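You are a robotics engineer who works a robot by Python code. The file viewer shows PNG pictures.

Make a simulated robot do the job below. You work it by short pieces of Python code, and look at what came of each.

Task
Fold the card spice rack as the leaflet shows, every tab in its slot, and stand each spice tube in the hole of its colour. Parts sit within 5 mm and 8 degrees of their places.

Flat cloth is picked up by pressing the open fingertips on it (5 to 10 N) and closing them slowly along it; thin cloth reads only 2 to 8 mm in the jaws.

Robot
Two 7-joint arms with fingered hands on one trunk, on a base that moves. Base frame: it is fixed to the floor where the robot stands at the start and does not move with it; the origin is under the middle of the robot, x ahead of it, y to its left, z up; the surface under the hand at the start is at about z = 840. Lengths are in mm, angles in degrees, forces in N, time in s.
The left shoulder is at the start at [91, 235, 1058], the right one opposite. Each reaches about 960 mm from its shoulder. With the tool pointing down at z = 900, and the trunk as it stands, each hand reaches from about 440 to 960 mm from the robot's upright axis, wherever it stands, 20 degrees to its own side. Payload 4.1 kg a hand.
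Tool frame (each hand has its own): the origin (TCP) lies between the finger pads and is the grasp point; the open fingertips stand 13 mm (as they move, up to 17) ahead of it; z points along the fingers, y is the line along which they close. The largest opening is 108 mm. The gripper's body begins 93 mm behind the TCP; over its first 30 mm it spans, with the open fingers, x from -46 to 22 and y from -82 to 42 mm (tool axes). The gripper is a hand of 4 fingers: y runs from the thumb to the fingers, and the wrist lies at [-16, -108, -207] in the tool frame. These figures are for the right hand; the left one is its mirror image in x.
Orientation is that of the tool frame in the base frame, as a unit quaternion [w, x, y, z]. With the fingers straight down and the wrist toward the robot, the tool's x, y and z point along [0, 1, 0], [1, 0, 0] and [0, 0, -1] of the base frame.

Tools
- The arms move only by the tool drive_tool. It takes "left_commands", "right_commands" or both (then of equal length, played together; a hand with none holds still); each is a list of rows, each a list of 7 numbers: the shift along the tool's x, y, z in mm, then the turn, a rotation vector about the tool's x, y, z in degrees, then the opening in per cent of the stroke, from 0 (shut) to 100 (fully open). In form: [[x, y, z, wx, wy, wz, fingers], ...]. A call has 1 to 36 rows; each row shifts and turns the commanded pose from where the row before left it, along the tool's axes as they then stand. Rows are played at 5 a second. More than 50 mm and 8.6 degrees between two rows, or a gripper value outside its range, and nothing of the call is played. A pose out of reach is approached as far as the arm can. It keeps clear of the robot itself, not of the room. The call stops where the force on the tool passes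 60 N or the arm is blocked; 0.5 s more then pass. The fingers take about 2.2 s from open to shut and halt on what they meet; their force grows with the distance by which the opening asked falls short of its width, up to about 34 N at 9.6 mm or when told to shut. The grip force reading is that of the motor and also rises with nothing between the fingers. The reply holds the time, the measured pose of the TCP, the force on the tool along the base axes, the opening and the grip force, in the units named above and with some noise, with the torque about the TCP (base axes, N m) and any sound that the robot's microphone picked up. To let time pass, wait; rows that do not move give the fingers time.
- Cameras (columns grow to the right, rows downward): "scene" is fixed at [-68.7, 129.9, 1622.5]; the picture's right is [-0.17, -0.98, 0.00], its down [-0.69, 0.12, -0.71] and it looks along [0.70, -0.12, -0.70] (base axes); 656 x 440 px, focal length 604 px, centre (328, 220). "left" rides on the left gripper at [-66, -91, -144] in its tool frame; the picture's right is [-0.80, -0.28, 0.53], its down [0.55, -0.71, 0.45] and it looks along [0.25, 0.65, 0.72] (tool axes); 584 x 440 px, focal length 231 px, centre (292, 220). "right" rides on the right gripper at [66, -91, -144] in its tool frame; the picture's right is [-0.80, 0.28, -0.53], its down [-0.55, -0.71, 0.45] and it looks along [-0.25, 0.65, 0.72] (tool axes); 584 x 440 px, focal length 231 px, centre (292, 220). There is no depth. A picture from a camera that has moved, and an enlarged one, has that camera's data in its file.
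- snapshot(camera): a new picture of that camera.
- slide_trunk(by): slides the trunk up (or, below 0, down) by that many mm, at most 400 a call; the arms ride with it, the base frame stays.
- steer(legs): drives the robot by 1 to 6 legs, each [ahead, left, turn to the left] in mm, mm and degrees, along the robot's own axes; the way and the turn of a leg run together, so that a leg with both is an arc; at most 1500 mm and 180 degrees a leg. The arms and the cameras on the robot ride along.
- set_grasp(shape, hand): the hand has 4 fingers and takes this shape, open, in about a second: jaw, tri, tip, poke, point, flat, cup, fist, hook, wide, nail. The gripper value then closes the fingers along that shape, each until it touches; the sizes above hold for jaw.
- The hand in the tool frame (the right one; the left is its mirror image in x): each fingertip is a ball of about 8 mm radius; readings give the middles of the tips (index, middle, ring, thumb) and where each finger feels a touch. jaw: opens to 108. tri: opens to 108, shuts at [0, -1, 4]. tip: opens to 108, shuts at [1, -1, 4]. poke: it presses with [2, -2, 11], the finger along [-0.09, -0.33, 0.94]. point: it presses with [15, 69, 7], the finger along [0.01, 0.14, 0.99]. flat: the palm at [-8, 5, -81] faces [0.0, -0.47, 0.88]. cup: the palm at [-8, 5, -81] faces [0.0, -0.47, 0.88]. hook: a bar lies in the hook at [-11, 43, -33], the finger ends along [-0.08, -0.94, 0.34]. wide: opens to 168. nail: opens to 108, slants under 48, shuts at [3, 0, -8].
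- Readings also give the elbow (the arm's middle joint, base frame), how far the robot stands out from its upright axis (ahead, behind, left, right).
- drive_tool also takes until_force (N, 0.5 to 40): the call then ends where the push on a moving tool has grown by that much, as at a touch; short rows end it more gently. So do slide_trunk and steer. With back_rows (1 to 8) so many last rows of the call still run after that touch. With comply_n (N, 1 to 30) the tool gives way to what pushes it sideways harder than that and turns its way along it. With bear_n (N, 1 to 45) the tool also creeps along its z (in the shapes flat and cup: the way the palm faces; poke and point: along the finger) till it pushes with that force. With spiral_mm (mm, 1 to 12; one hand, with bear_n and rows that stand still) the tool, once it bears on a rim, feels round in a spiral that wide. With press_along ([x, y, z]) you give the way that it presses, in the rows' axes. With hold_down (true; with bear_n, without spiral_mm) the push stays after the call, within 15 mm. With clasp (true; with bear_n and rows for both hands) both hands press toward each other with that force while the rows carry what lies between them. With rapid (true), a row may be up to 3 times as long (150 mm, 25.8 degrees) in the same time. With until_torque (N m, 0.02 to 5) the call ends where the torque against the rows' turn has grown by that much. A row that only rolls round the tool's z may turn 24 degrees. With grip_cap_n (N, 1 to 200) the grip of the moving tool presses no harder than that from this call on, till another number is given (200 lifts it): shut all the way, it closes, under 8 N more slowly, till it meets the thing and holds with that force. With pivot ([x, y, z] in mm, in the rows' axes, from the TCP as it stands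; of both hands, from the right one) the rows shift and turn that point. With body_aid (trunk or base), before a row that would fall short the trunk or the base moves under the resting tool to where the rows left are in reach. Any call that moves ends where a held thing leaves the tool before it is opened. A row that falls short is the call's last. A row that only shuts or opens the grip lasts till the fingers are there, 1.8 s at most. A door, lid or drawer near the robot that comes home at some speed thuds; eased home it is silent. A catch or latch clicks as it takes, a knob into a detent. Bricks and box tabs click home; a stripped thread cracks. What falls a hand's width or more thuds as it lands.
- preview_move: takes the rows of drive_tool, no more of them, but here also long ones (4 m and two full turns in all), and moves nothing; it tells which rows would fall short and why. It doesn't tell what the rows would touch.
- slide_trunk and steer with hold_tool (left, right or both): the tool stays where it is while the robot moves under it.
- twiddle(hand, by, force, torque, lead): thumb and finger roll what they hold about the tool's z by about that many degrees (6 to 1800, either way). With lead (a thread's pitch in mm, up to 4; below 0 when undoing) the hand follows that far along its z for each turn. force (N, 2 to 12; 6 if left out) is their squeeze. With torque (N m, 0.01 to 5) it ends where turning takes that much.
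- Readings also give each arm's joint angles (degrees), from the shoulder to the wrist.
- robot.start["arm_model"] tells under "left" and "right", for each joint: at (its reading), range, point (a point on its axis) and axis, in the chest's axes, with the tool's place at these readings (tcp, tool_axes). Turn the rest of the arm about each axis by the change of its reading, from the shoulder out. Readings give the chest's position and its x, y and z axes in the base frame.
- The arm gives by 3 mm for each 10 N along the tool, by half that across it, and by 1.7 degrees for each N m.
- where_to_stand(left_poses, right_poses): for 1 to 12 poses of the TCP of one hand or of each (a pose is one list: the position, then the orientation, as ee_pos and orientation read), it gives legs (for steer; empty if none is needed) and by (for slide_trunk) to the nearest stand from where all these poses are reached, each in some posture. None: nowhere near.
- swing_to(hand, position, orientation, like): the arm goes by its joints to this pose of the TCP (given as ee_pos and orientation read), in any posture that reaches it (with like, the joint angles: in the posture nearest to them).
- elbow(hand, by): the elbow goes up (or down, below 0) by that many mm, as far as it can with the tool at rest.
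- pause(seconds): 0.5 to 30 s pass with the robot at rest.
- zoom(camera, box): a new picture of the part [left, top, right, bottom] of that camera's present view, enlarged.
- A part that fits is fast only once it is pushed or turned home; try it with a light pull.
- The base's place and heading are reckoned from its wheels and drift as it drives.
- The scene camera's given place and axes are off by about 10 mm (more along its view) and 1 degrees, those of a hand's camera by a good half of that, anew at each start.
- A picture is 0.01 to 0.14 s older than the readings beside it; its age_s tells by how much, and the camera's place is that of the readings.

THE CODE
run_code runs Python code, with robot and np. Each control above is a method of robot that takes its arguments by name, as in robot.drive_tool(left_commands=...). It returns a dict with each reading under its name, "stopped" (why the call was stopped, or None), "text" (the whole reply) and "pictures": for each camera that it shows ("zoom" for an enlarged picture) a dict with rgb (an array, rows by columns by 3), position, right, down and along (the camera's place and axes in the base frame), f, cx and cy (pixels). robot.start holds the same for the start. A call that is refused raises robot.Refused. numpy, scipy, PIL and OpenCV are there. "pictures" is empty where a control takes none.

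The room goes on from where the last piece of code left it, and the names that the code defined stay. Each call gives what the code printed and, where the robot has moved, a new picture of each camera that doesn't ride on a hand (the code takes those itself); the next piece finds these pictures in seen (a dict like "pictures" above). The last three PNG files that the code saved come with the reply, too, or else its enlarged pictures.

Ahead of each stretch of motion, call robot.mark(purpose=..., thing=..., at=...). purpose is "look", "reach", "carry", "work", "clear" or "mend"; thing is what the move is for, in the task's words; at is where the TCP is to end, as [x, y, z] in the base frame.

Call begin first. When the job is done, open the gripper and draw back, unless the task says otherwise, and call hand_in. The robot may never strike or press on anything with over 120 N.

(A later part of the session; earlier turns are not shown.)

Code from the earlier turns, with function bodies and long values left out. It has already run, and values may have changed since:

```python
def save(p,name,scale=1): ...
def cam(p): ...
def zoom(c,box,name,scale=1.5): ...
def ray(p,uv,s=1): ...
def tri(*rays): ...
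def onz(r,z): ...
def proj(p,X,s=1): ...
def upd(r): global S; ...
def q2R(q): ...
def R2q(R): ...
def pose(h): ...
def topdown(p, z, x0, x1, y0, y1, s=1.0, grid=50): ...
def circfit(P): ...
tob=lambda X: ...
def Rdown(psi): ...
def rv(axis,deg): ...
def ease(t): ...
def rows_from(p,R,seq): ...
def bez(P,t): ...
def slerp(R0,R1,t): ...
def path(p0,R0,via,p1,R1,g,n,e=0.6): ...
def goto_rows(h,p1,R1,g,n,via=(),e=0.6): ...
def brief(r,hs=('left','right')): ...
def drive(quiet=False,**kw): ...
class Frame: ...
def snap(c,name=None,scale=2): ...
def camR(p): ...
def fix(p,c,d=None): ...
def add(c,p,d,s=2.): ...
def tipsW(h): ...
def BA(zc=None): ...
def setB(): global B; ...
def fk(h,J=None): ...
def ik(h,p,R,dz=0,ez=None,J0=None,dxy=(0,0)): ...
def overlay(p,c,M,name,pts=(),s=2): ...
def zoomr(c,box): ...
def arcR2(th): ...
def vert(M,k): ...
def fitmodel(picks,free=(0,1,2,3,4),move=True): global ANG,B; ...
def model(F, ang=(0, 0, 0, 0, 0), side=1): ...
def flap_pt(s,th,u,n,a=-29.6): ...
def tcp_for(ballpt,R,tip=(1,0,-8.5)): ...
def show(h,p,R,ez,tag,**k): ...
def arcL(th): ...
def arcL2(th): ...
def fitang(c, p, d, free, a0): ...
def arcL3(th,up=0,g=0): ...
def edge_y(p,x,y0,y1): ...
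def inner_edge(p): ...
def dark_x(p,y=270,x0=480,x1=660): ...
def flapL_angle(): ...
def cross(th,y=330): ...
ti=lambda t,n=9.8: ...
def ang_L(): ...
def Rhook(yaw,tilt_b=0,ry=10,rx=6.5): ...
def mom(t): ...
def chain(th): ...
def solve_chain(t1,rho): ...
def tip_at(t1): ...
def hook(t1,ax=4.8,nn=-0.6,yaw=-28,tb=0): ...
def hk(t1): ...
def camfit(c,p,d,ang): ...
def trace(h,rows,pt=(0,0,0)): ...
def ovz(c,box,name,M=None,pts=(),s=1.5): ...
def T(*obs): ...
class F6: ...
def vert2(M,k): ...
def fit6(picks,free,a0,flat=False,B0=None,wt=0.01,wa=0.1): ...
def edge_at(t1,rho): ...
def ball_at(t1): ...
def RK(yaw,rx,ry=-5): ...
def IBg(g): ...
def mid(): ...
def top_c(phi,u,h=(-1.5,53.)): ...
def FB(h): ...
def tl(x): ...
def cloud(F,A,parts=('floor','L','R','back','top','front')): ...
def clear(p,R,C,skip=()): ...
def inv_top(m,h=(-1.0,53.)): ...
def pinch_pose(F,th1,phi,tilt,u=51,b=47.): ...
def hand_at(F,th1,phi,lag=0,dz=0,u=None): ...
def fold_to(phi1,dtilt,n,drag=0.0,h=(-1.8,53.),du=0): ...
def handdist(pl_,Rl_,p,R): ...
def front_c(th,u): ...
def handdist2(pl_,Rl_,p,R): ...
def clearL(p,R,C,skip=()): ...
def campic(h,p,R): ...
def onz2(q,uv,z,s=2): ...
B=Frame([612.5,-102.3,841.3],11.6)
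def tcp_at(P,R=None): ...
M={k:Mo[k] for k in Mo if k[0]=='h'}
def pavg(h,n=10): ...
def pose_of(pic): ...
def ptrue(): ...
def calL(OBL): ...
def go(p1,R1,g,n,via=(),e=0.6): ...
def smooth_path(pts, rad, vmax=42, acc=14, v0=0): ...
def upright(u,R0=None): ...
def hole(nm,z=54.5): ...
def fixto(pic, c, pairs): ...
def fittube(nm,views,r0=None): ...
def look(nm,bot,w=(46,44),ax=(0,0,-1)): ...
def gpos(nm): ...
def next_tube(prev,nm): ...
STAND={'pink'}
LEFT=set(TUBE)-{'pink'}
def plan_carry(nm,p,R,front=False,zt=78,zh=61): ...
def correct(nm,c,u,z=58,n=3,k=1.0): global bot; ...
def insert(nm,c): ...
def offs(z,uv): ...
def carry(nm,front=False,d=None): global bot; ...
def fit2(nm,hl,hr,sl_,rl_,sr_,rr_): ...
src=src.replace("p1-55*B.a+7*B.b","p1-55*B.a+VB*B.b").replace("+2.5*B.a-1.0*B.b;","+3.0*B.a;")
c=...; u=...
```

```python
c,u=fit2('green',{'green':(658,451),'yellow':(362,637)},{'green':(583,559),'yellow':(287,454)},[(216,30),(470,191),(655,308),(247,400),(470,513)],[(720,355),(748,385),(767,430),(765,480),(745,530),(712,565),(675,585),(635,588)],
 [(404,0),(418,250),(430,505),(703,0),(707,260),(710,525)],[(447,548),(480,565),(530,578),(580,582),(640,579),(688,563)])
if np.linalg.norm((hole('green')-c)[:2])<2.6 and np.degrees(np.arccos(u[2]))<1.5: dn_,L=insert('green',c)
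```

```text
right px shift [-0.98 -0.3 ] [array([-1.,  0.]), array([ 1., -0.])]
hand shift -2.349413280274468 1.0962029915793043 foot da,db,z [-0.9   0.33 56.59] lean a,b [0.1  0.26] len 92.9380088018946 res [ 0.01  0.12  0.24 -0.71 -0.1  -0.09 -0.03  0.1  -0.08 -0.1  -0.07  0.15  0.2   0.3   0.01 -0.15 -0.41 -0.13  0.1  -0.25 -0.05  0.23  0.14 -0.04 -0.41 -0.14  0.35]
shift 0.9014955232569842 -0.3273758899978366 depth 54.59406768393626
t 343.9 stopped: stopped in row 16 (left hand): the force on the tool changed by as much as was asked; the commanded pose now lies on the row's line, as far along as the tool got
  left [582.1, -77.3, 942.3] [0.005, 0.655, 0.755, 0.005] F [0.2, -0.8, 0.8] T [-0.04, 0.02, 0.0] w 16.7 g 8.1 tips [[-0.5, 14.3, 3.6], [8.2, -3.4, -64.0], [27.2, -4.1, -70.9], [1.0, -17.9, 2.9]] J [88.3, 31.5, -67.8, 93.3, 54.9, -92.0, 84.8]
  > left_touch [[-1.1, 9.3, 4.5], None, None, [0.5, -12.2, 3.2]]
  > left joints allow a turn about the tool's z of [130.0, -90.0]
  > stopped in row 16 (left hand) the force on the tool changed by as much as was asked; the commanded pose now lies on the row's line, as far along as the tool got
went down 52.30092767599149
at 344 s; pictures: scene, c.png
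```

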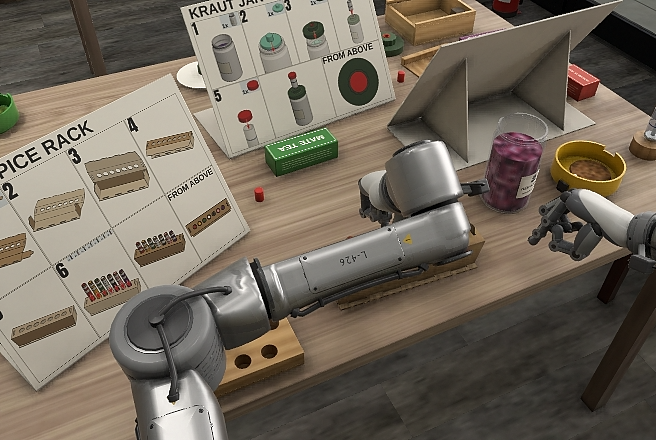

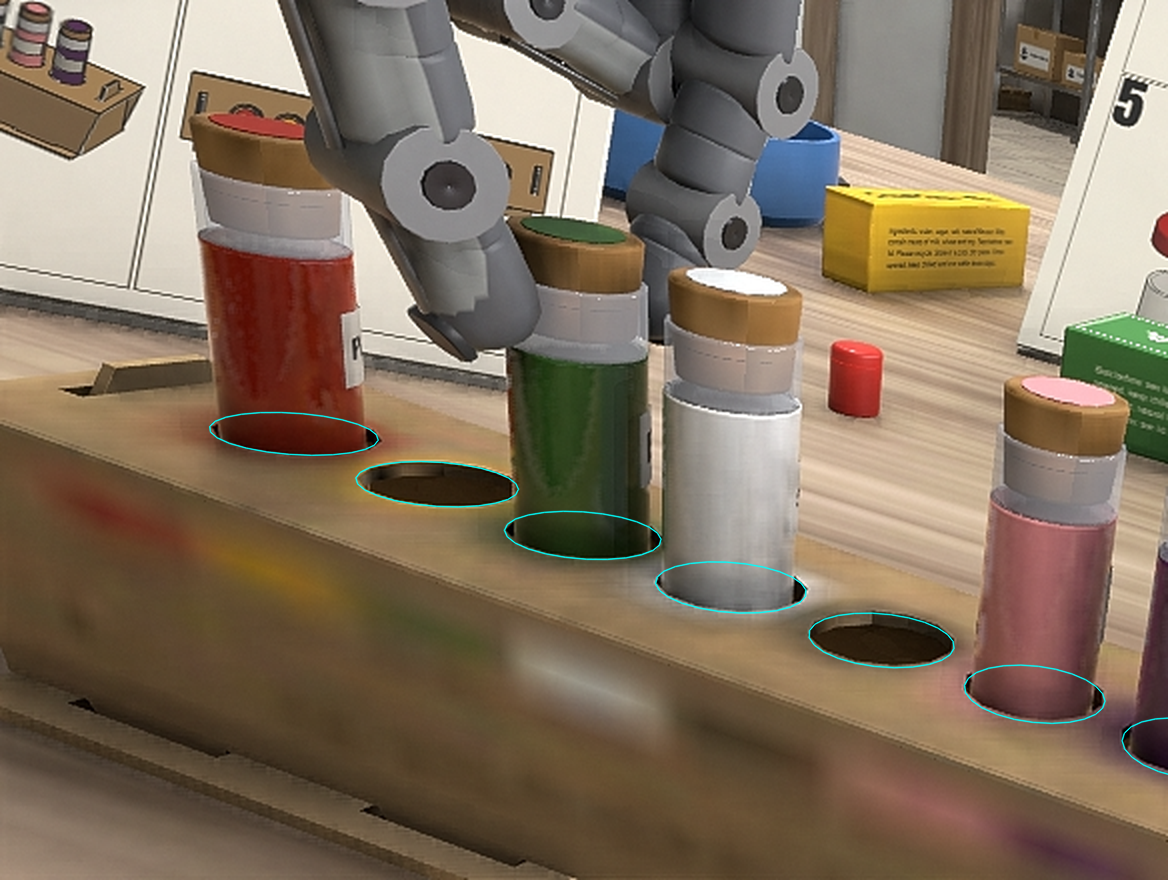

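```python
STAND.add('green'); LEFT.discard('green'); VB=5
z9=next_tube('green','yellow')
z4=ovz('scene',[305,180,500,320],'a.png',M=M,s=2)
src=src.replace("+3.0*B.a;","+2.5*B.a-1.0*B.b;"); exec(src)
seq,_,_=plan_carry('yellow',*ptrue(),front=True)
```

```text
345.6 None 35.8
t 349.0 stopped: None
  left [476.5, 193.8, 948.3] [0.0, 0.656, 0.755, 0.003] F [-0.1, -0.5, -0.2] T [0.01, -0.06, 0.02] w 35.7 g 0.0 tips [[1.2, 26.4, 4.2], [10.4, -4.3, -51.3], [27.3, -7.9, -60.4], [1.9, -26.3, 2.2]] J [70.5, 72.3, -55.3, 126.9, 61.8, -87.2, 77.3]
  > left joints allow a turn about the tool's z of [230.0, -140.0]
[-0.87 -2.68  0.58] [172.4, 471.4, 1081.4]
clear {'black': 22, 'red@rack': 11, 'purple@rack': 134, 'white@rack': 40, 'pink@rack': 102, 'green@rack': 9}
foot z at 1 mm sideways 874 rows 13
min foot z over rack 61.0
at 349 s; pictures: scene, b.png, a.png
```

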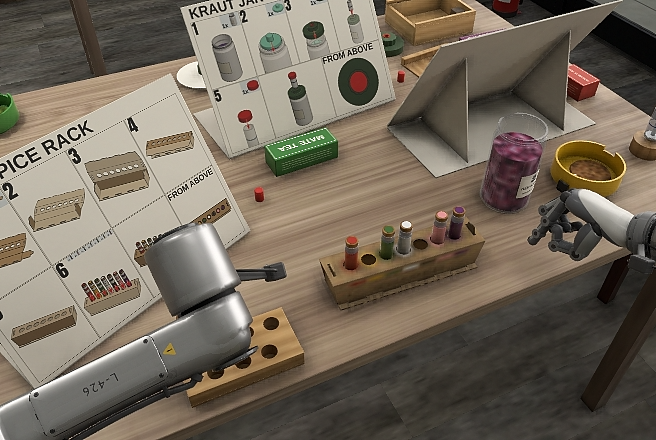

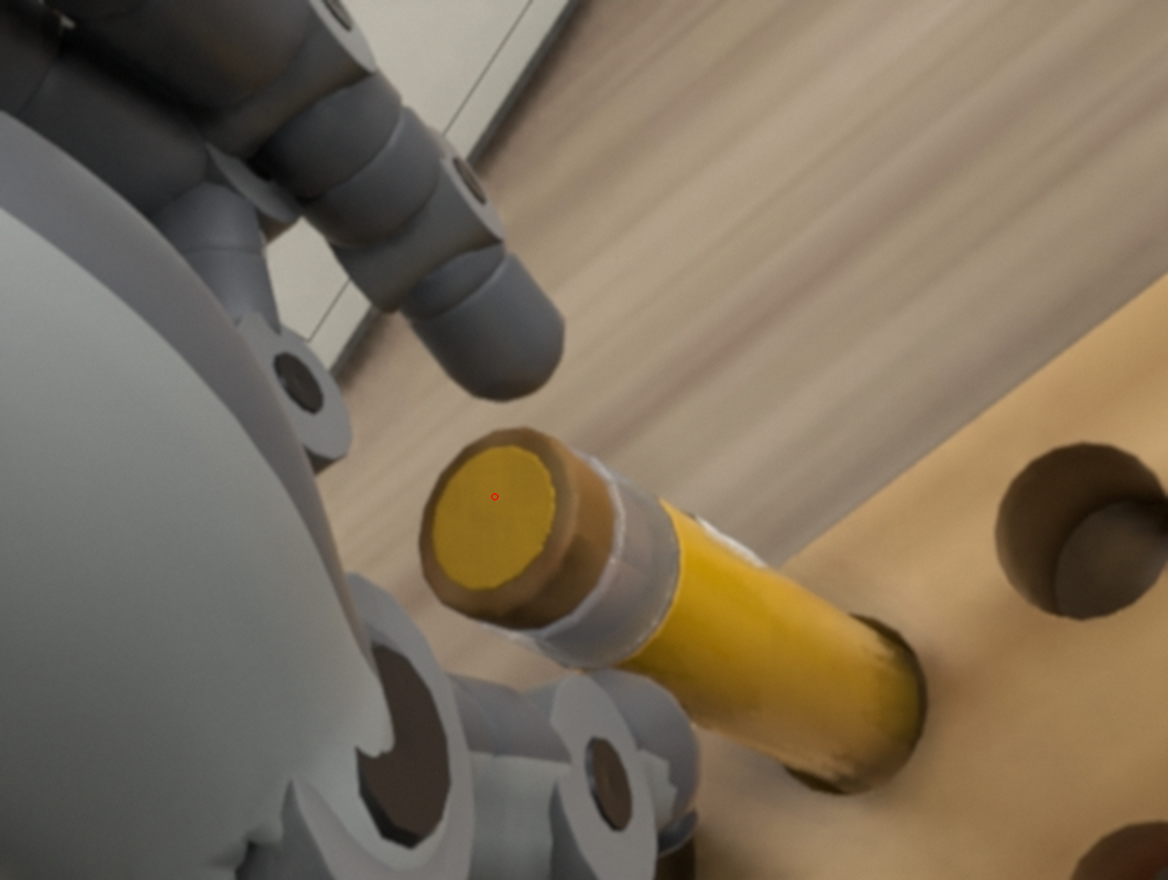

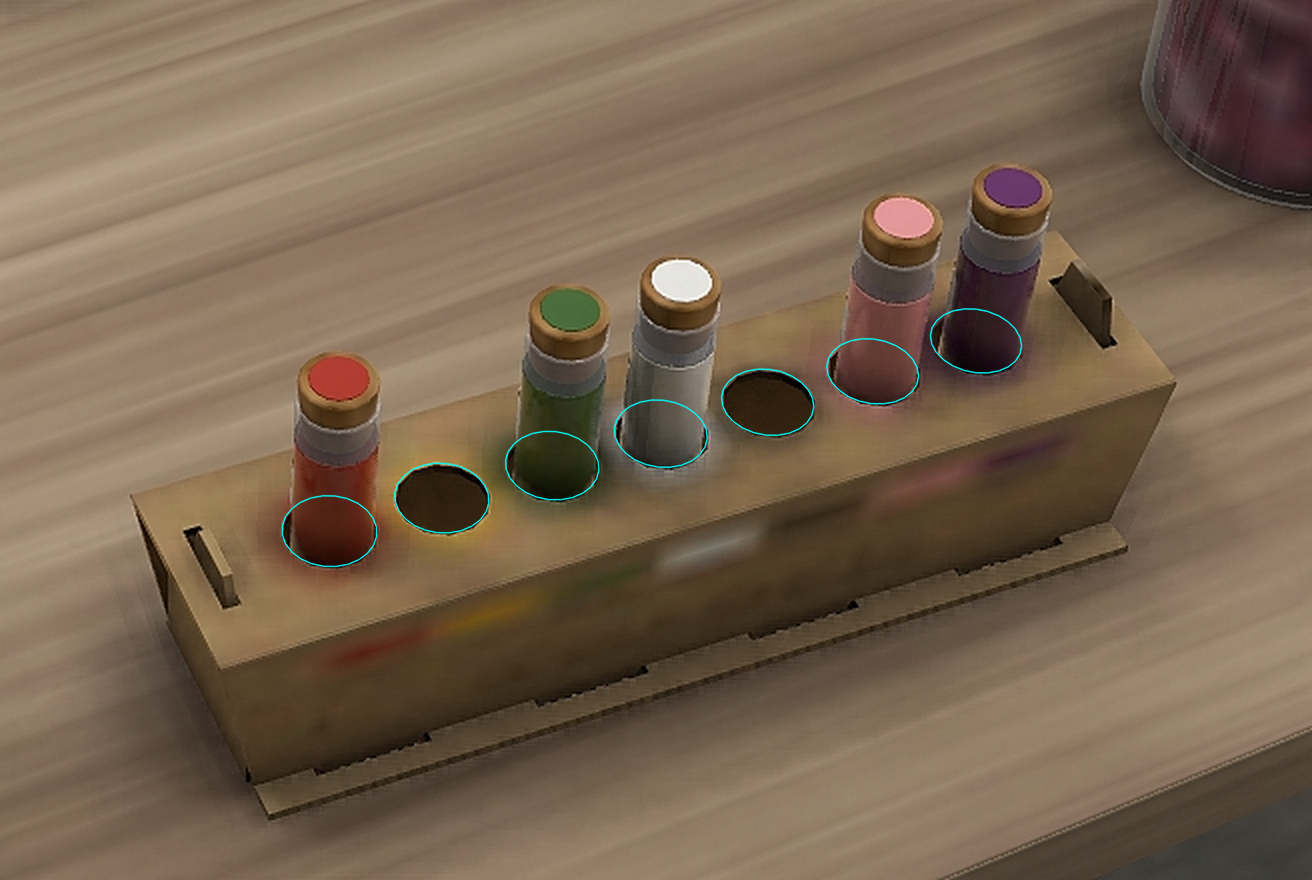

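```python
d=offs(z9,(494,518)); d[2]=2.0
zl,zr=carry('yellow',True,d)
```

```text
offset in tool [ 1.49 -1.12  1.39]
350.5 None 15.4 7.8 [[-1.2, 8.2, 4.4], None, None, [1.1, -13.2, 2.7]]
clear {'black': 21, 'red@rack': 11, 'purple@rack': 134, 'white@rack': 40, 'pink@rack': 102, 'green@rack': 9}
foot z at 1 mm sideways 874 rows 13
min foot z over rack 61.0
t 354.3 stopped: None
  left [574.4, -45.6, 1001.8] [0.0, 0.656, 0.755, 0.003] F [0.0, 0.4, -0.1] T [0.03, -0.01, 0.0] w 14.2 g 8.0 tips [[-1.1, 12.7, 4.0], [9.9, -1.7, -62.4], [26.7, -4.7, -70.6], [1.6, -18.3, 2.4]] J [91.9, 36.2, -64.1, 94.9, 60.6, -95.4, 81.2]
  > left_touch [[-0.9, 8.1, 3.2], None, None, [1.0, -11.7, 3.2]]
  > left joints allow a turn about the tool's z of [130.0, -90.0]
[-27.24  62.3   62.81] [-0.18  0.19  0.07] [313.6, 253.2, 1112.1]
at 354 s; pictures: scene, a.png, b.png
```

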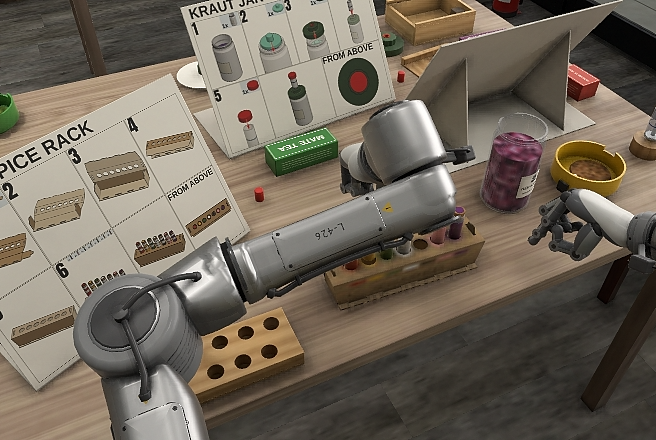

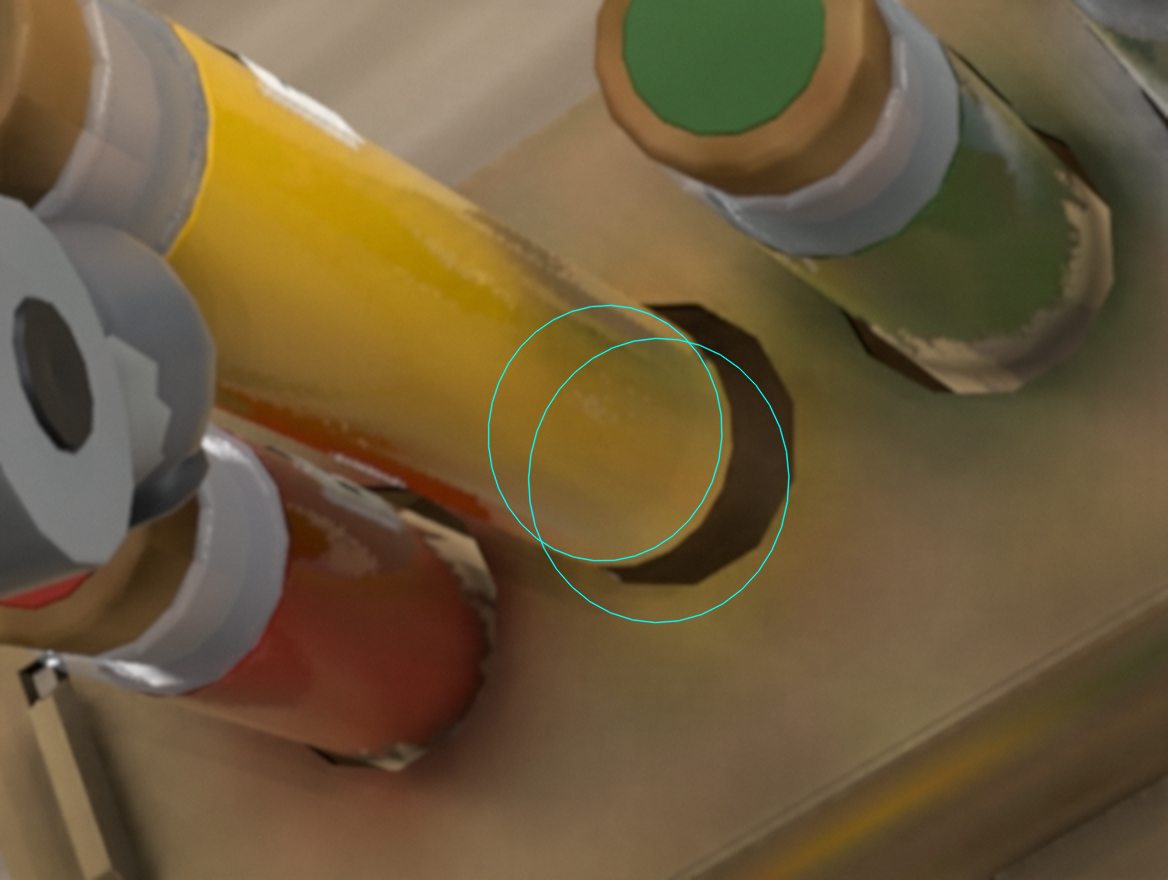

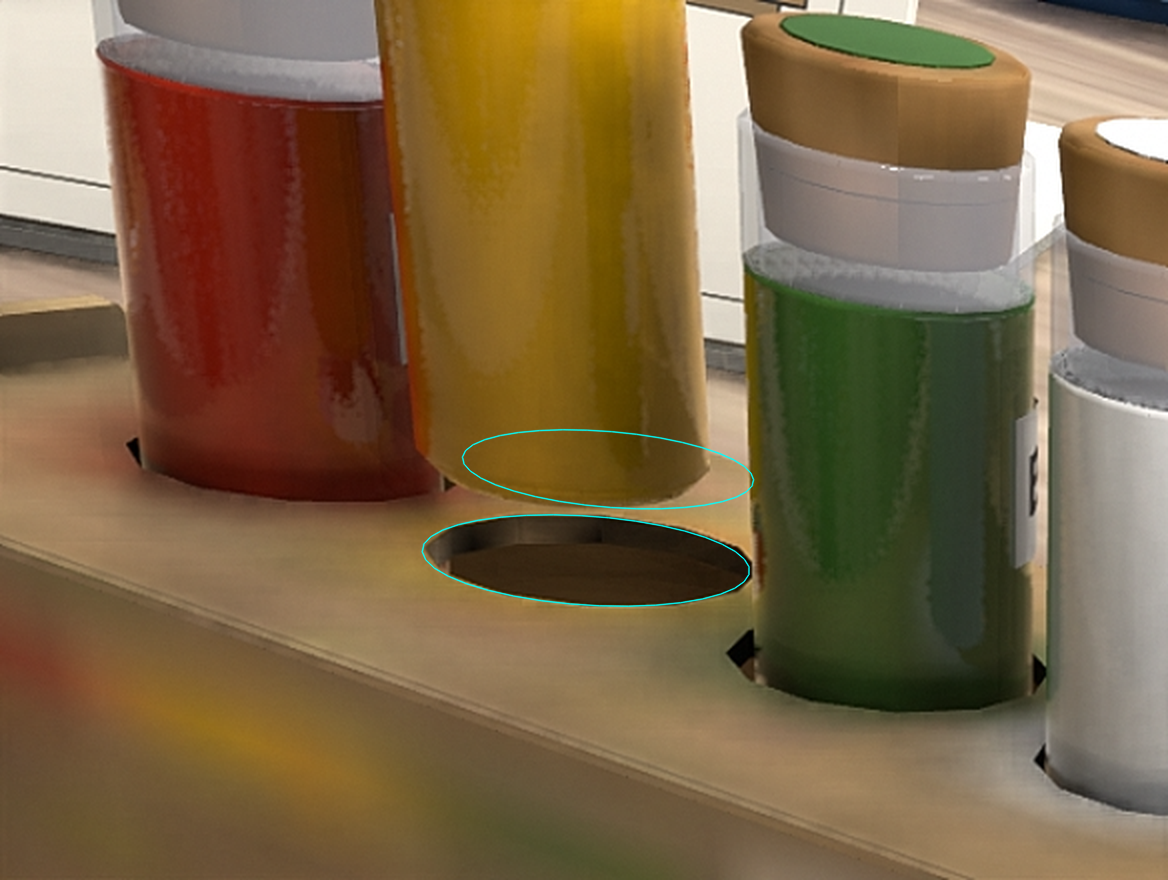

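```python
c,u=fit2('yellow',{'yellow':(665,444)},{'yellow':(588,561)},[(170,17),(455,190),(642,305),(216,405),(480,530)],[(695,342),(718,376),(731,425),(728,475),(705,525),(672,552),(635,567),(605,567)],
 [(374,0),(396,240),(417,440),(685,0),(698,240),(708,440)],[(435,465),(470,483),(520,495),(580,500),(640,497),(690,485)])
if np.linalg.norm((hole('yellow')-c)[:2])<6 and np.degrees(np.arccos(u[2]))<4: zl,zr=correct('yellow',c-0.5*B.a,u,z=57.8,n=2)
```

```text
right px shift [-2.08  1.45] [array([0., 0.])]
hand shift -1.997498125757859 2.116930705547331 foot da,db,z [-0.74  1.28 63.89] lean a,b [0.12 0.38] len 93.111545794356 res [ 0.16  0.22  0.16 -0.02  0.79  0.05 -0.09 -0.16 -0.01  0.19  0.08  0.13  0.02  0.12 -0.05 -0.38 -0.11  0.09  0.22 -0.48 -0.08  0.22  0.17 -0.1  -0.19  0.01  0.22]
t 355.1 stopped: None
  left [575.5, -47.0, 996.3] [0.0, 0.656, 0.755, 0.003] F [0.0, -0.1, -0.2] T [0.04, -0.01, 0.0] w 16.1 g 7.9 tips [[-1.1, 12.7, 4.0], [9.9, -1.7, -62.4], [26.7, -4.7, -70.6], [1.6, -18.3, 2.4]] J [91.5, 35.8, -64.3, 94.8, 60.1, -95.0, 81.4]
  > left_touch [[-0.6, 7.9, 4.5], None, None, [0.2, -12.0, 3.1]]
  > left joints allow a turn about the tool's z of [130.0, -90.0]
[-31.54  62.1   57.62]
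at 355 s; pictures: scene, a.png, b.png
```

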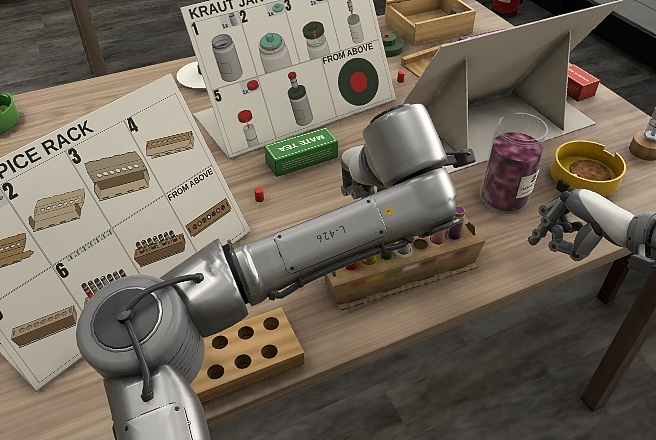

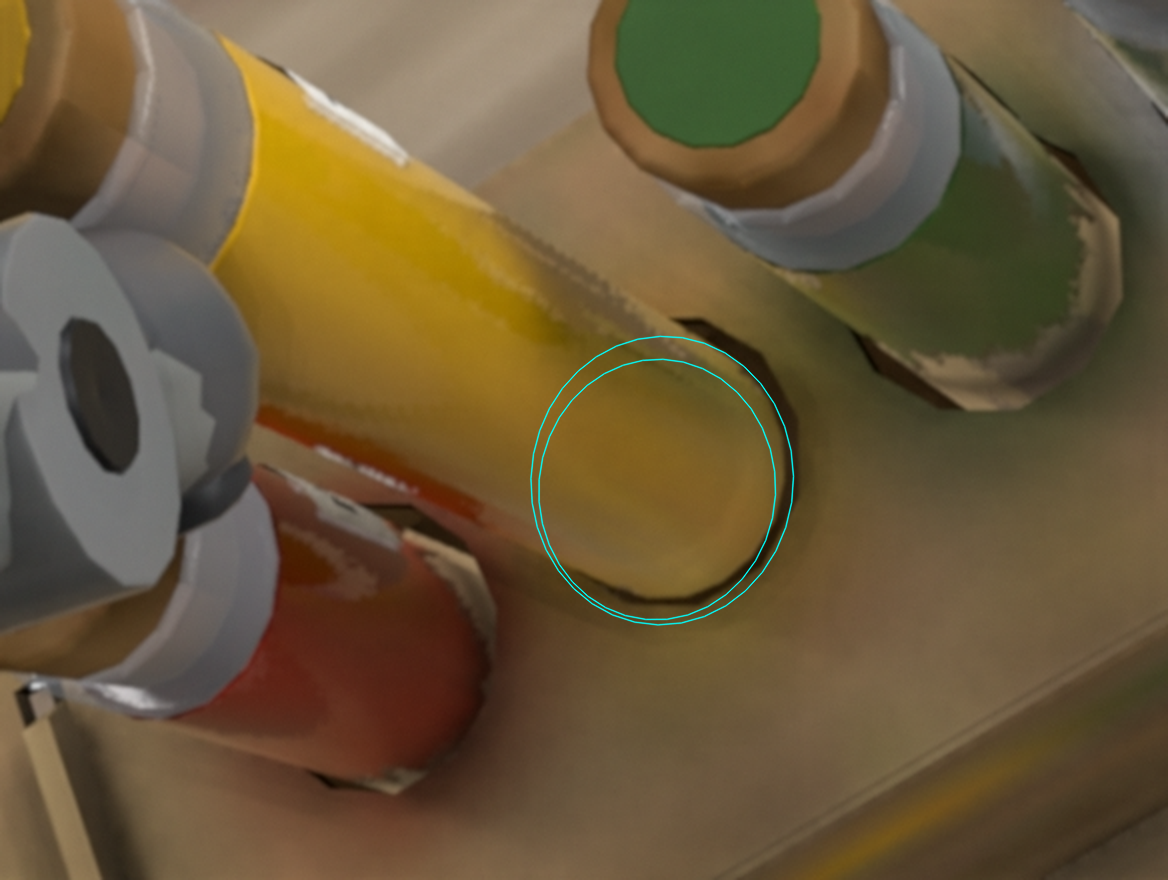

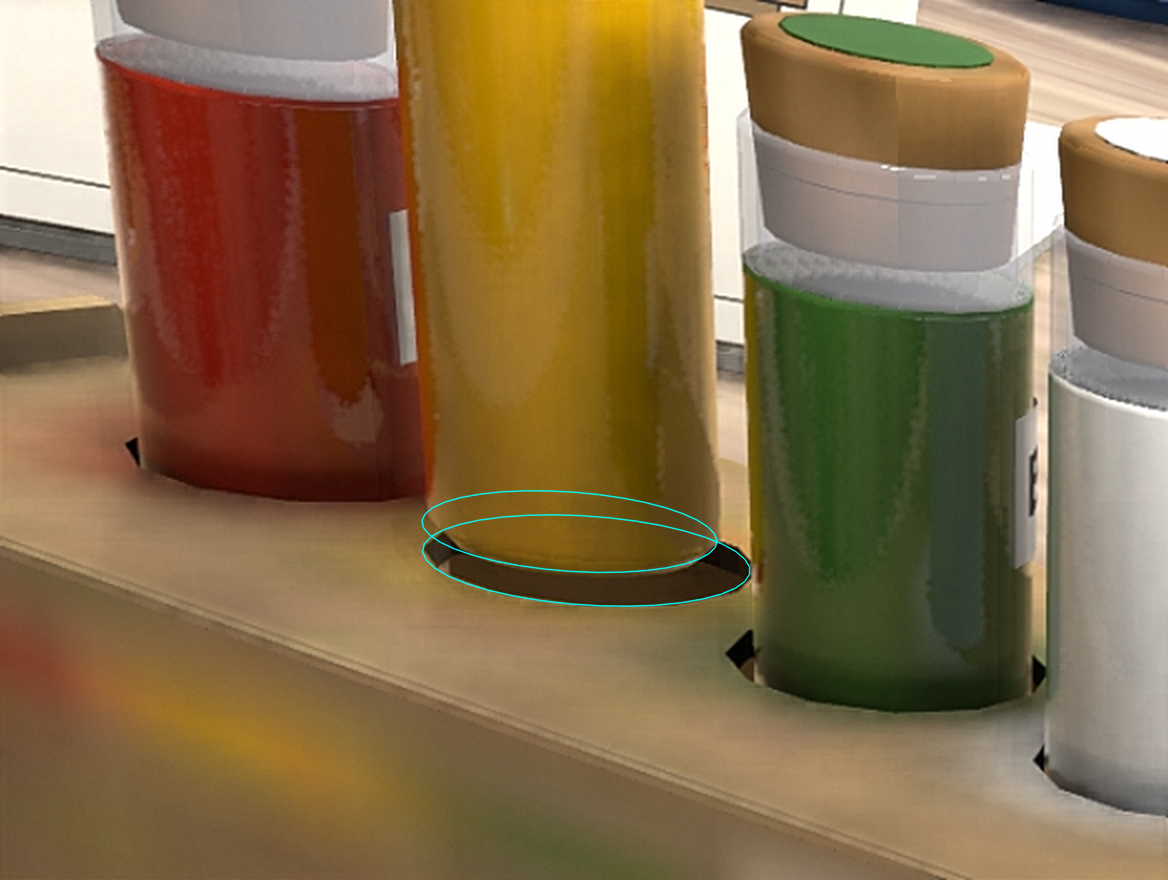

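```python
c,u=fit2('yellow',{'yellow':(670,461)},{'yellow':(588,561)},[(217,30),(475,193),(672,319),(257,422),(480,528)],[(745,370),(770,405),(783,450),(780,500),(757,552),(722,582),(685,597),(645,597)],
 [(393,0),(411,260),(427,505),(704,0),(713,260),(720,515)],[(440,535),(475,553),(525,565),(580,569),(640,567),(695,556)])
if np.linalg.norm((hole('yellow')-c)[:2])<2.6 and np.degrees(np.arccos(u[2]))<1.5: dn_,L=insert('yellow',c)
```

```text
right px shift [-2.5   1.45] [array([0., 0.])]
hand shift -0.6718110514973533 1.5073130937916281 foot da,db,z [-1.45 -0.32 57.87] lean a,b [1.13 0.14] len 92.57550833499323 res [ 0.14  0.21  0.17  0.04  0.33  0.01 -0.07 -0.09 -0.06  0.1   0.05  0.13  0.14  0.09 -0.1  -0.22 -0.11  0.14  0.27 -0.18  0.13  0.32  0.03 -0.27 -0.32  0.03  0.19]
shift 1.4473597772428046 0.32000450456449914 depth 55.8693599116699
t 359.0 stopped: stopped in row 16 (left hand): the force on the tool changed by as much as was asked; the commanded pose now lies on the row's line, as far along as the tool got
  left [579.0, -46.2, 941.4] [0.0, 0.656, 0.755, 0.003] F [0.5, 1.1, 1.5] T [0.04, -0.02, 0.0] w 15.9 g 8.2 tips [[-1.1, 12.7, 4.0], [9.9, -1.7, -62.4], [26.7, -4.7, -70.6], [1.6, -18.3, 2.4]] J [86.8, 35.4, -67.2, 96.6, 55.7, -91.9, 83.8]
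  > left_touch [[-1.2, 7.8, 3.5], None, None, [1.3, -12.0, 2.7]]
  > left joints allow a turn about the tool's z of [130.0, -90.0]
  > stopped in row 16 (left hand) the force on the tool changed by as much as was asked; the commanded pose now lies on the row's line, as far along as the tool got
went down 52.97660641975756
at 359 s; pictures: scene, c.png
```

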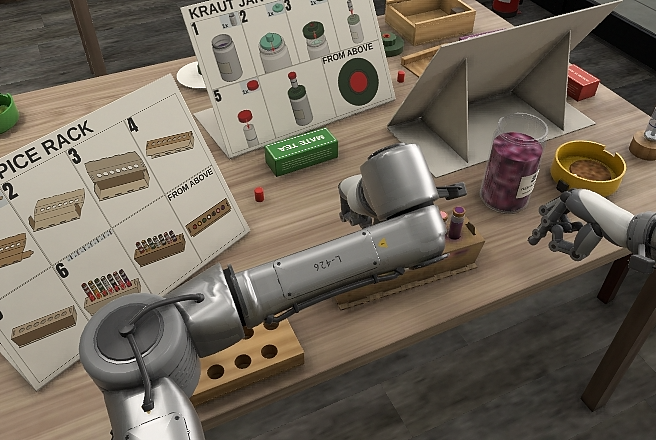

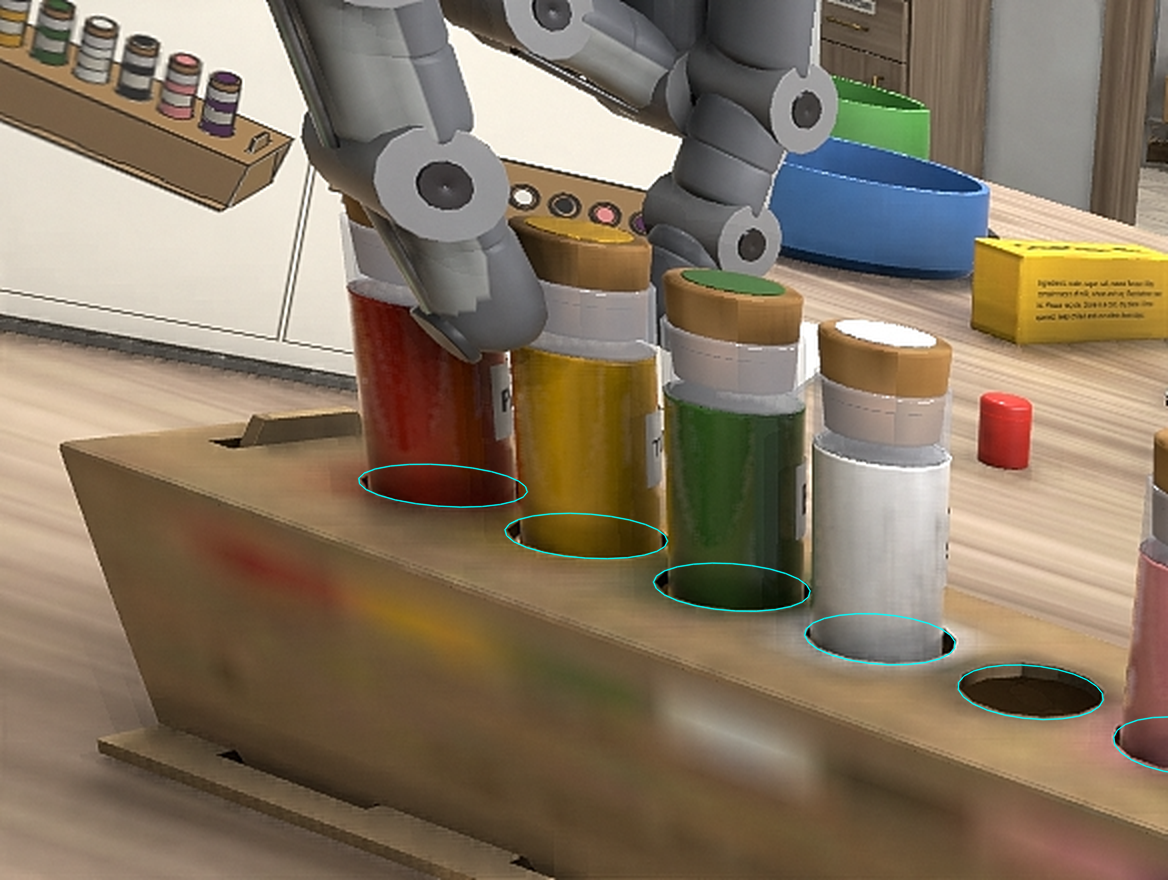

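```python
STAND.add('yellow'); LEFT.discard('yellow'); VB=5; GOFF=np.array([3.2,0.8,-9.8])
z9=next_tube('yellow','black')
z4=ovz('scene',[305,180,500,320],'a.png',M=M,s=2)
seq,_,_=plan_carry('black',*ptrue(),front=True)
```

```text
360.7 None 35.3
t 364.1 stopped: None
  left [466.4, 235.7, 945.8] [0.0, 0.656, 0.755, 0.003] F [-1.0, 0.2, 0.0] T [-0.04, 0.0, -0.02] w 35.3 g 0.1 tips [[-0.3, 24.5, 5.2], [9.1, -3.3, -51.4], [26.8, -8.1, -60.0], [2.0, -25.8, 2.7]] J [67.9, 78.8, -54.3, 128.0, 63.3, -82.5, 74.0]
  > left joints allow a turn about the tool's z of [230.0, -110.0]
[ 0.83 -1.84  0.03] [138.3, 497.6, 1093.3]
clear {'red@rack': 30, 'purple@rack': 40, 'white@rack': 11, 'pink@rack': 9, 'green@rack': 29, 'yellow@rack': 30}
foot z at 1 mm sideways 873 rows 16
min foot z over rack 61.0
at 364 s; pictures: scene, b.png, a.png
```

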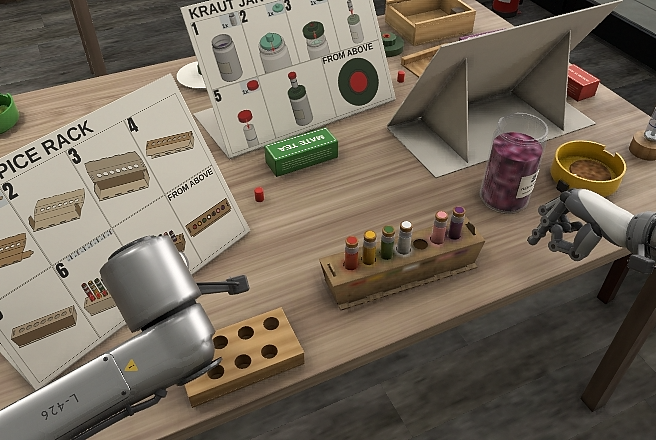

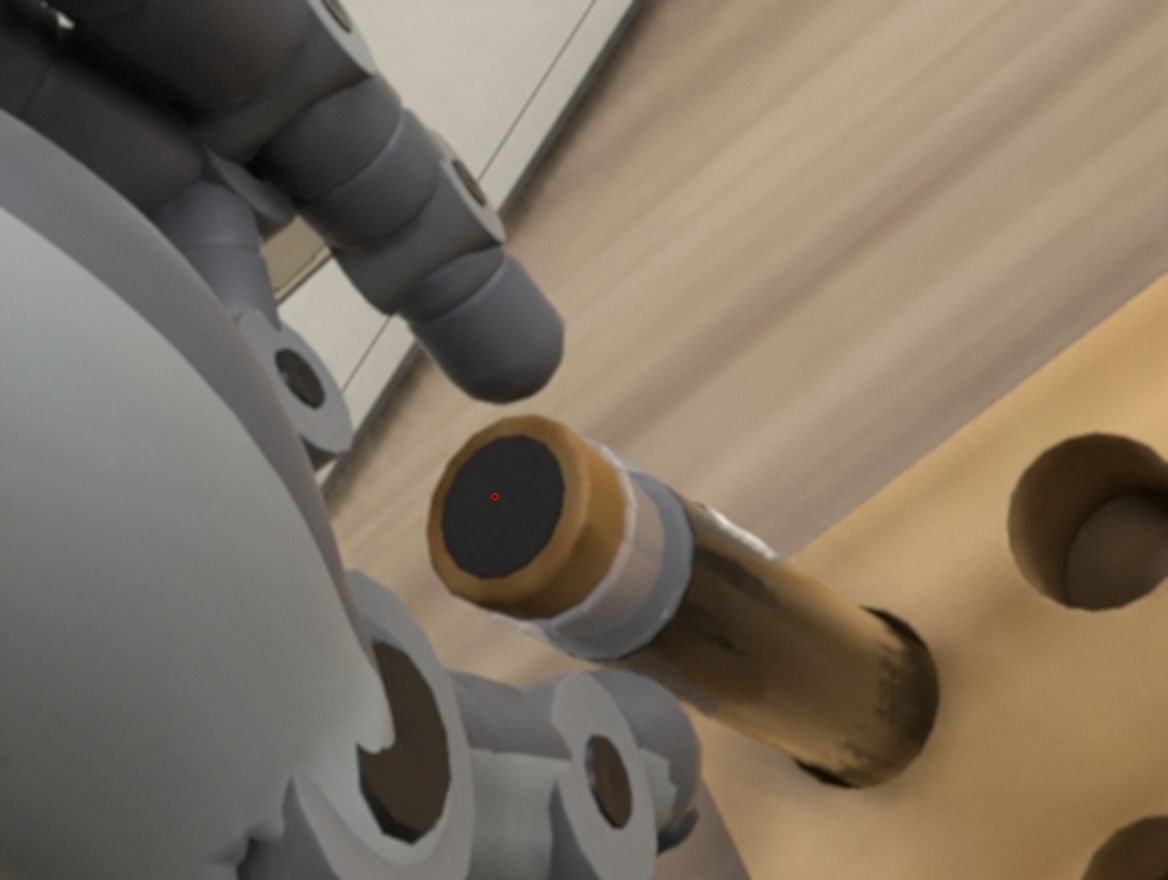

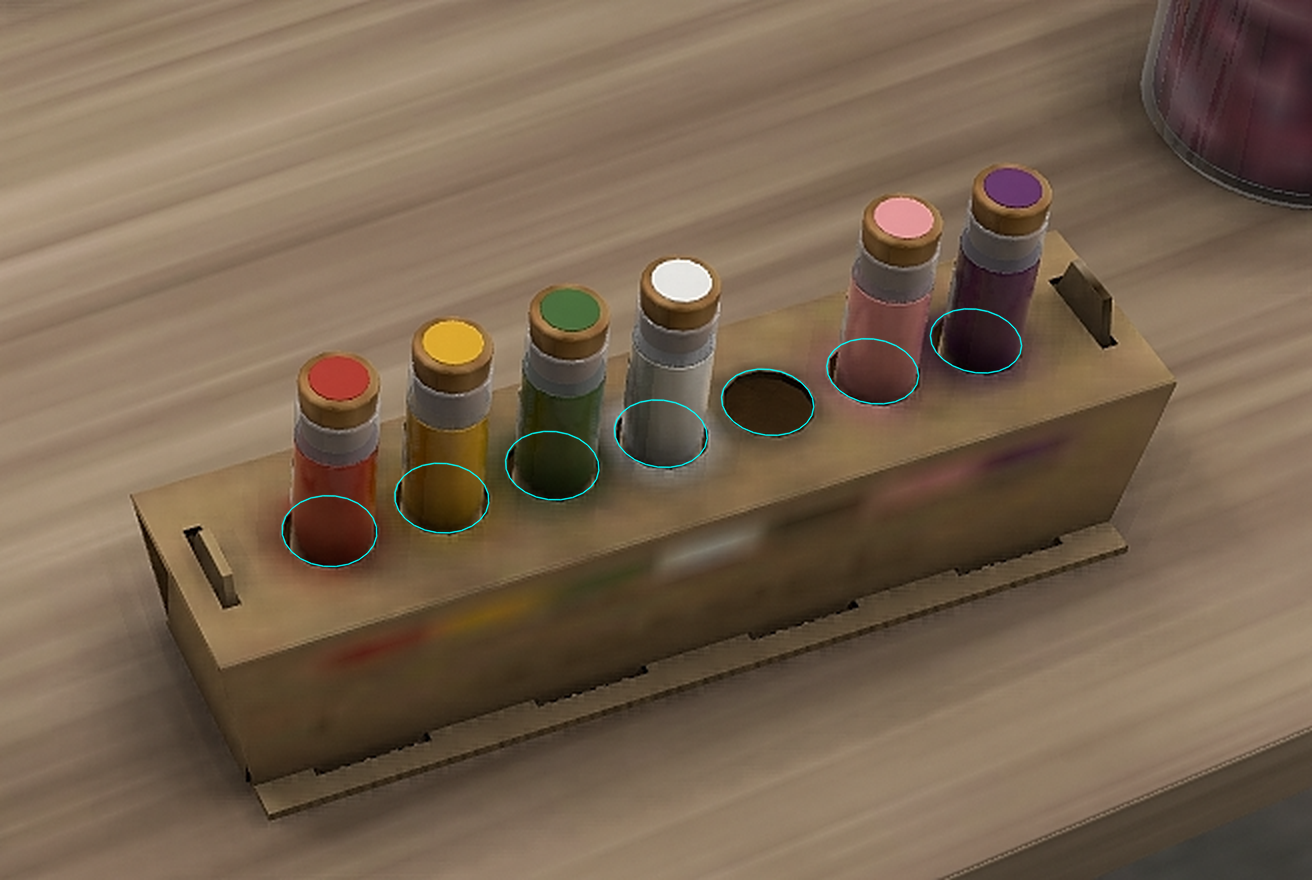

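```python
zl,zr=carry('black',True)
```

```text
365.6 None 15.6 8.0 [[-1.1, 9.2, 4.4], None, None, [1.0, -12.1, 2.5]]
clear {'red@rack': 30, 'purple@rack': 40, 'white@rack': 11, 'pink@rack': 9, 'green@rack': 30, 'yellow@rack': 30}
foot z at 1 mm sideways 873 rows 16
min foot z over rack 61.0
t 369.9 stopped: None
  left [594.1, -138.3, 1003.4] [0.0, 0.657, 0.754, -0.002] F [0.7, -0.1, -0.3] T [0.02, 0.03, 0.0] w 15.1 g 8.2 tips [[-1.0, 13.7, 4.7], [8.8, -2.4, -63.8], [26.8, -4.9, -70.6], [2.1, -18.2, 3.1]] J [97.3, 23.2, -67.1, 79.0, 60.6, -92.5, 80.8]
  > left_touch [[-0.7, 9.4, 3.9], None, None, [0.6, -12.5, 2.7]]
  > left joints allow a turn about the tool's z of [100.0, -50.0]
[-26.61 -33.46  64.43] [ 0.13 -0.25  0.08] [321.2, 160.7, 1125.9]
at 370 s; pictures: scene, a.png, b.png
```

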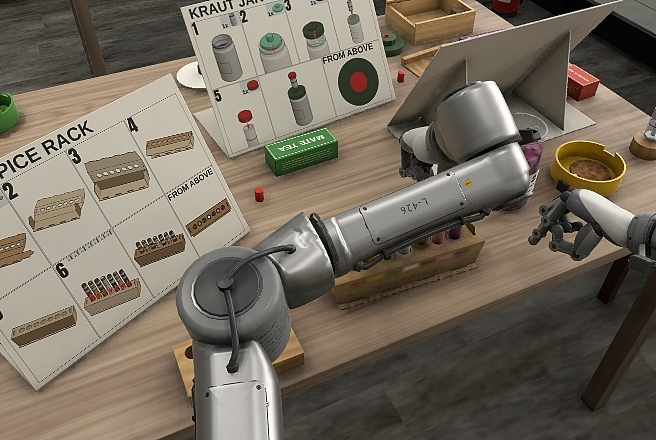

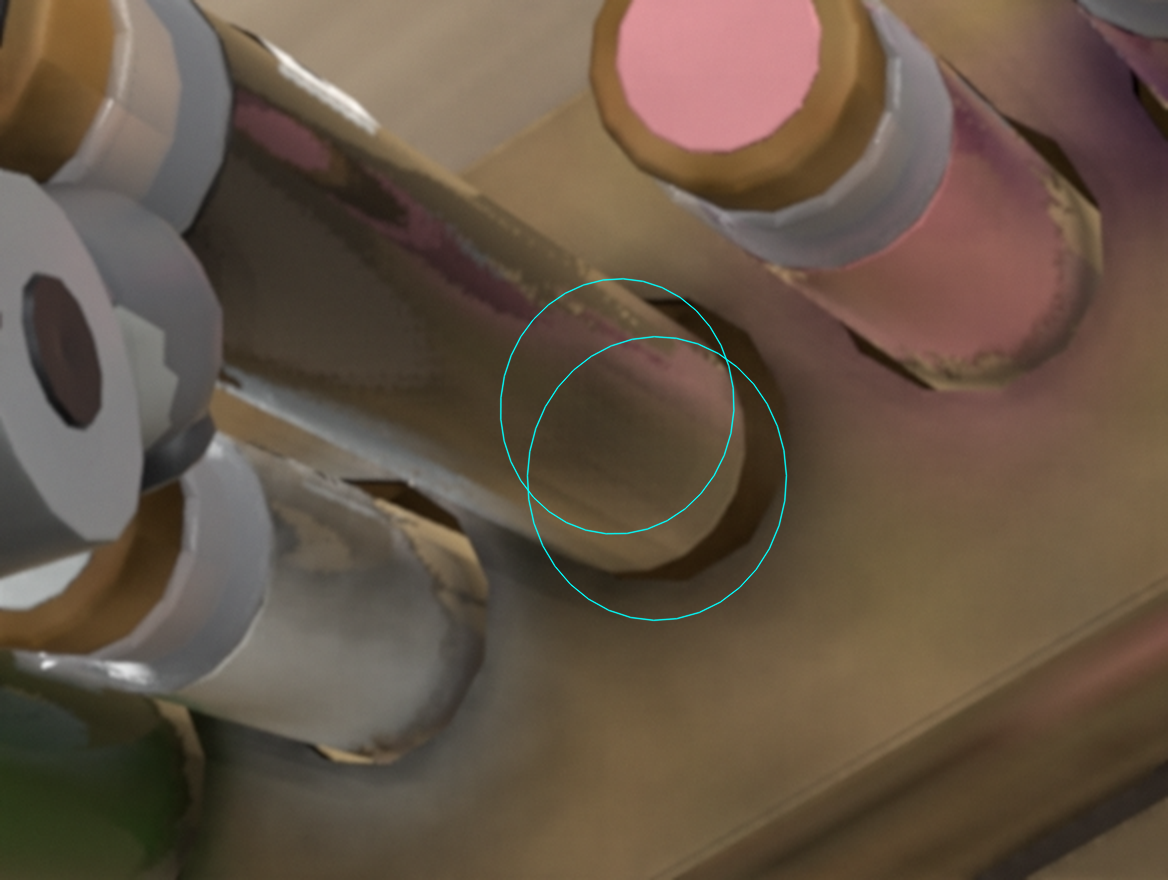

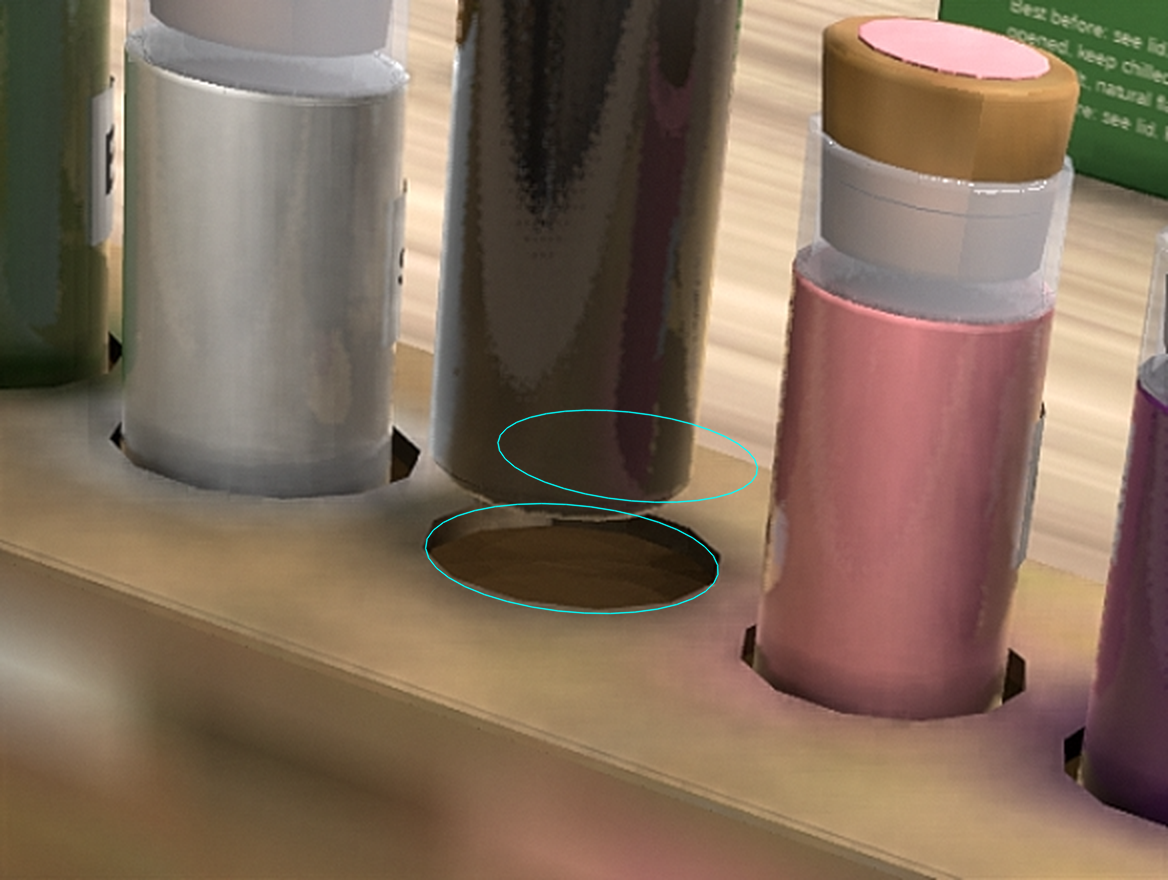

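```python
c,u=fit2('black',{'black':(656,439)},{'black':(573,555)},[(203,9),(465,177),(642,300),(222,392),(520,535)],[(708,345),(732,382),(745,430),(741,478),(718,527),(686,557),(650,571),(612,573)],
 [(458,0),(444,230),(433,445),(742,0),(716,230),(692,465)],[(442,468),(475,492),(520,508),(570,516),(625,516),(672,500)])
if np.linalg.norm((hole('black')-c)[:2])<6 and np.degrees(np.arccos(u[2]))<4: zl,zr=correct('black',c-0.7*B.a,u,z=57.8,n=2)
```

```text
right px shift [-1.98 -2.06] [array([0., 0.])]
hand shift -2.5430170082140355 1.6911160511802248 foot da,db,z [-2.3   0.06 63.56] lean a,b [ 1.63 -0.09] len 95.09780047440373 res [ 0.14  0.49  0.15  0.19  0.21  0.18 -0.08 -0.12 -0.1   0.01  0.1   0.08  0.14  0.22  0.02 -0.34 -0.13 -0.22 -0.11 -0.47 -0.24  0.11  0.22  0.16 -0.34  0.07  0.17]
t 370.7 stopped: None
  left [594.9, -136.5, 996.2] [0.008, 0.655, 0.756, 0.008] F [-0.4, 0.0, 0.2] T [-0.01, 0.0, -0.04] w 15.1 g 8.0 tips [[-1.0, 13.7, 4.7], [8.8, -2.4, -63.8], [26.8, -4.9, -70.6], [2.1, -18.2, 3.1]] J [96.6, 23.5, -67.8, 80.5, 58.9, -92.2, 81.9]
  > left_touch [[-0.7, 8.2, 4.2], None, None, [0.7, -12.5, 3.2]]
  > left joints allow a turn about the tool's z of [110.0, -60.0]
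[-30.77 -28.01  55.98]
at 371 s; pictures: scene, a.png, b.png
```

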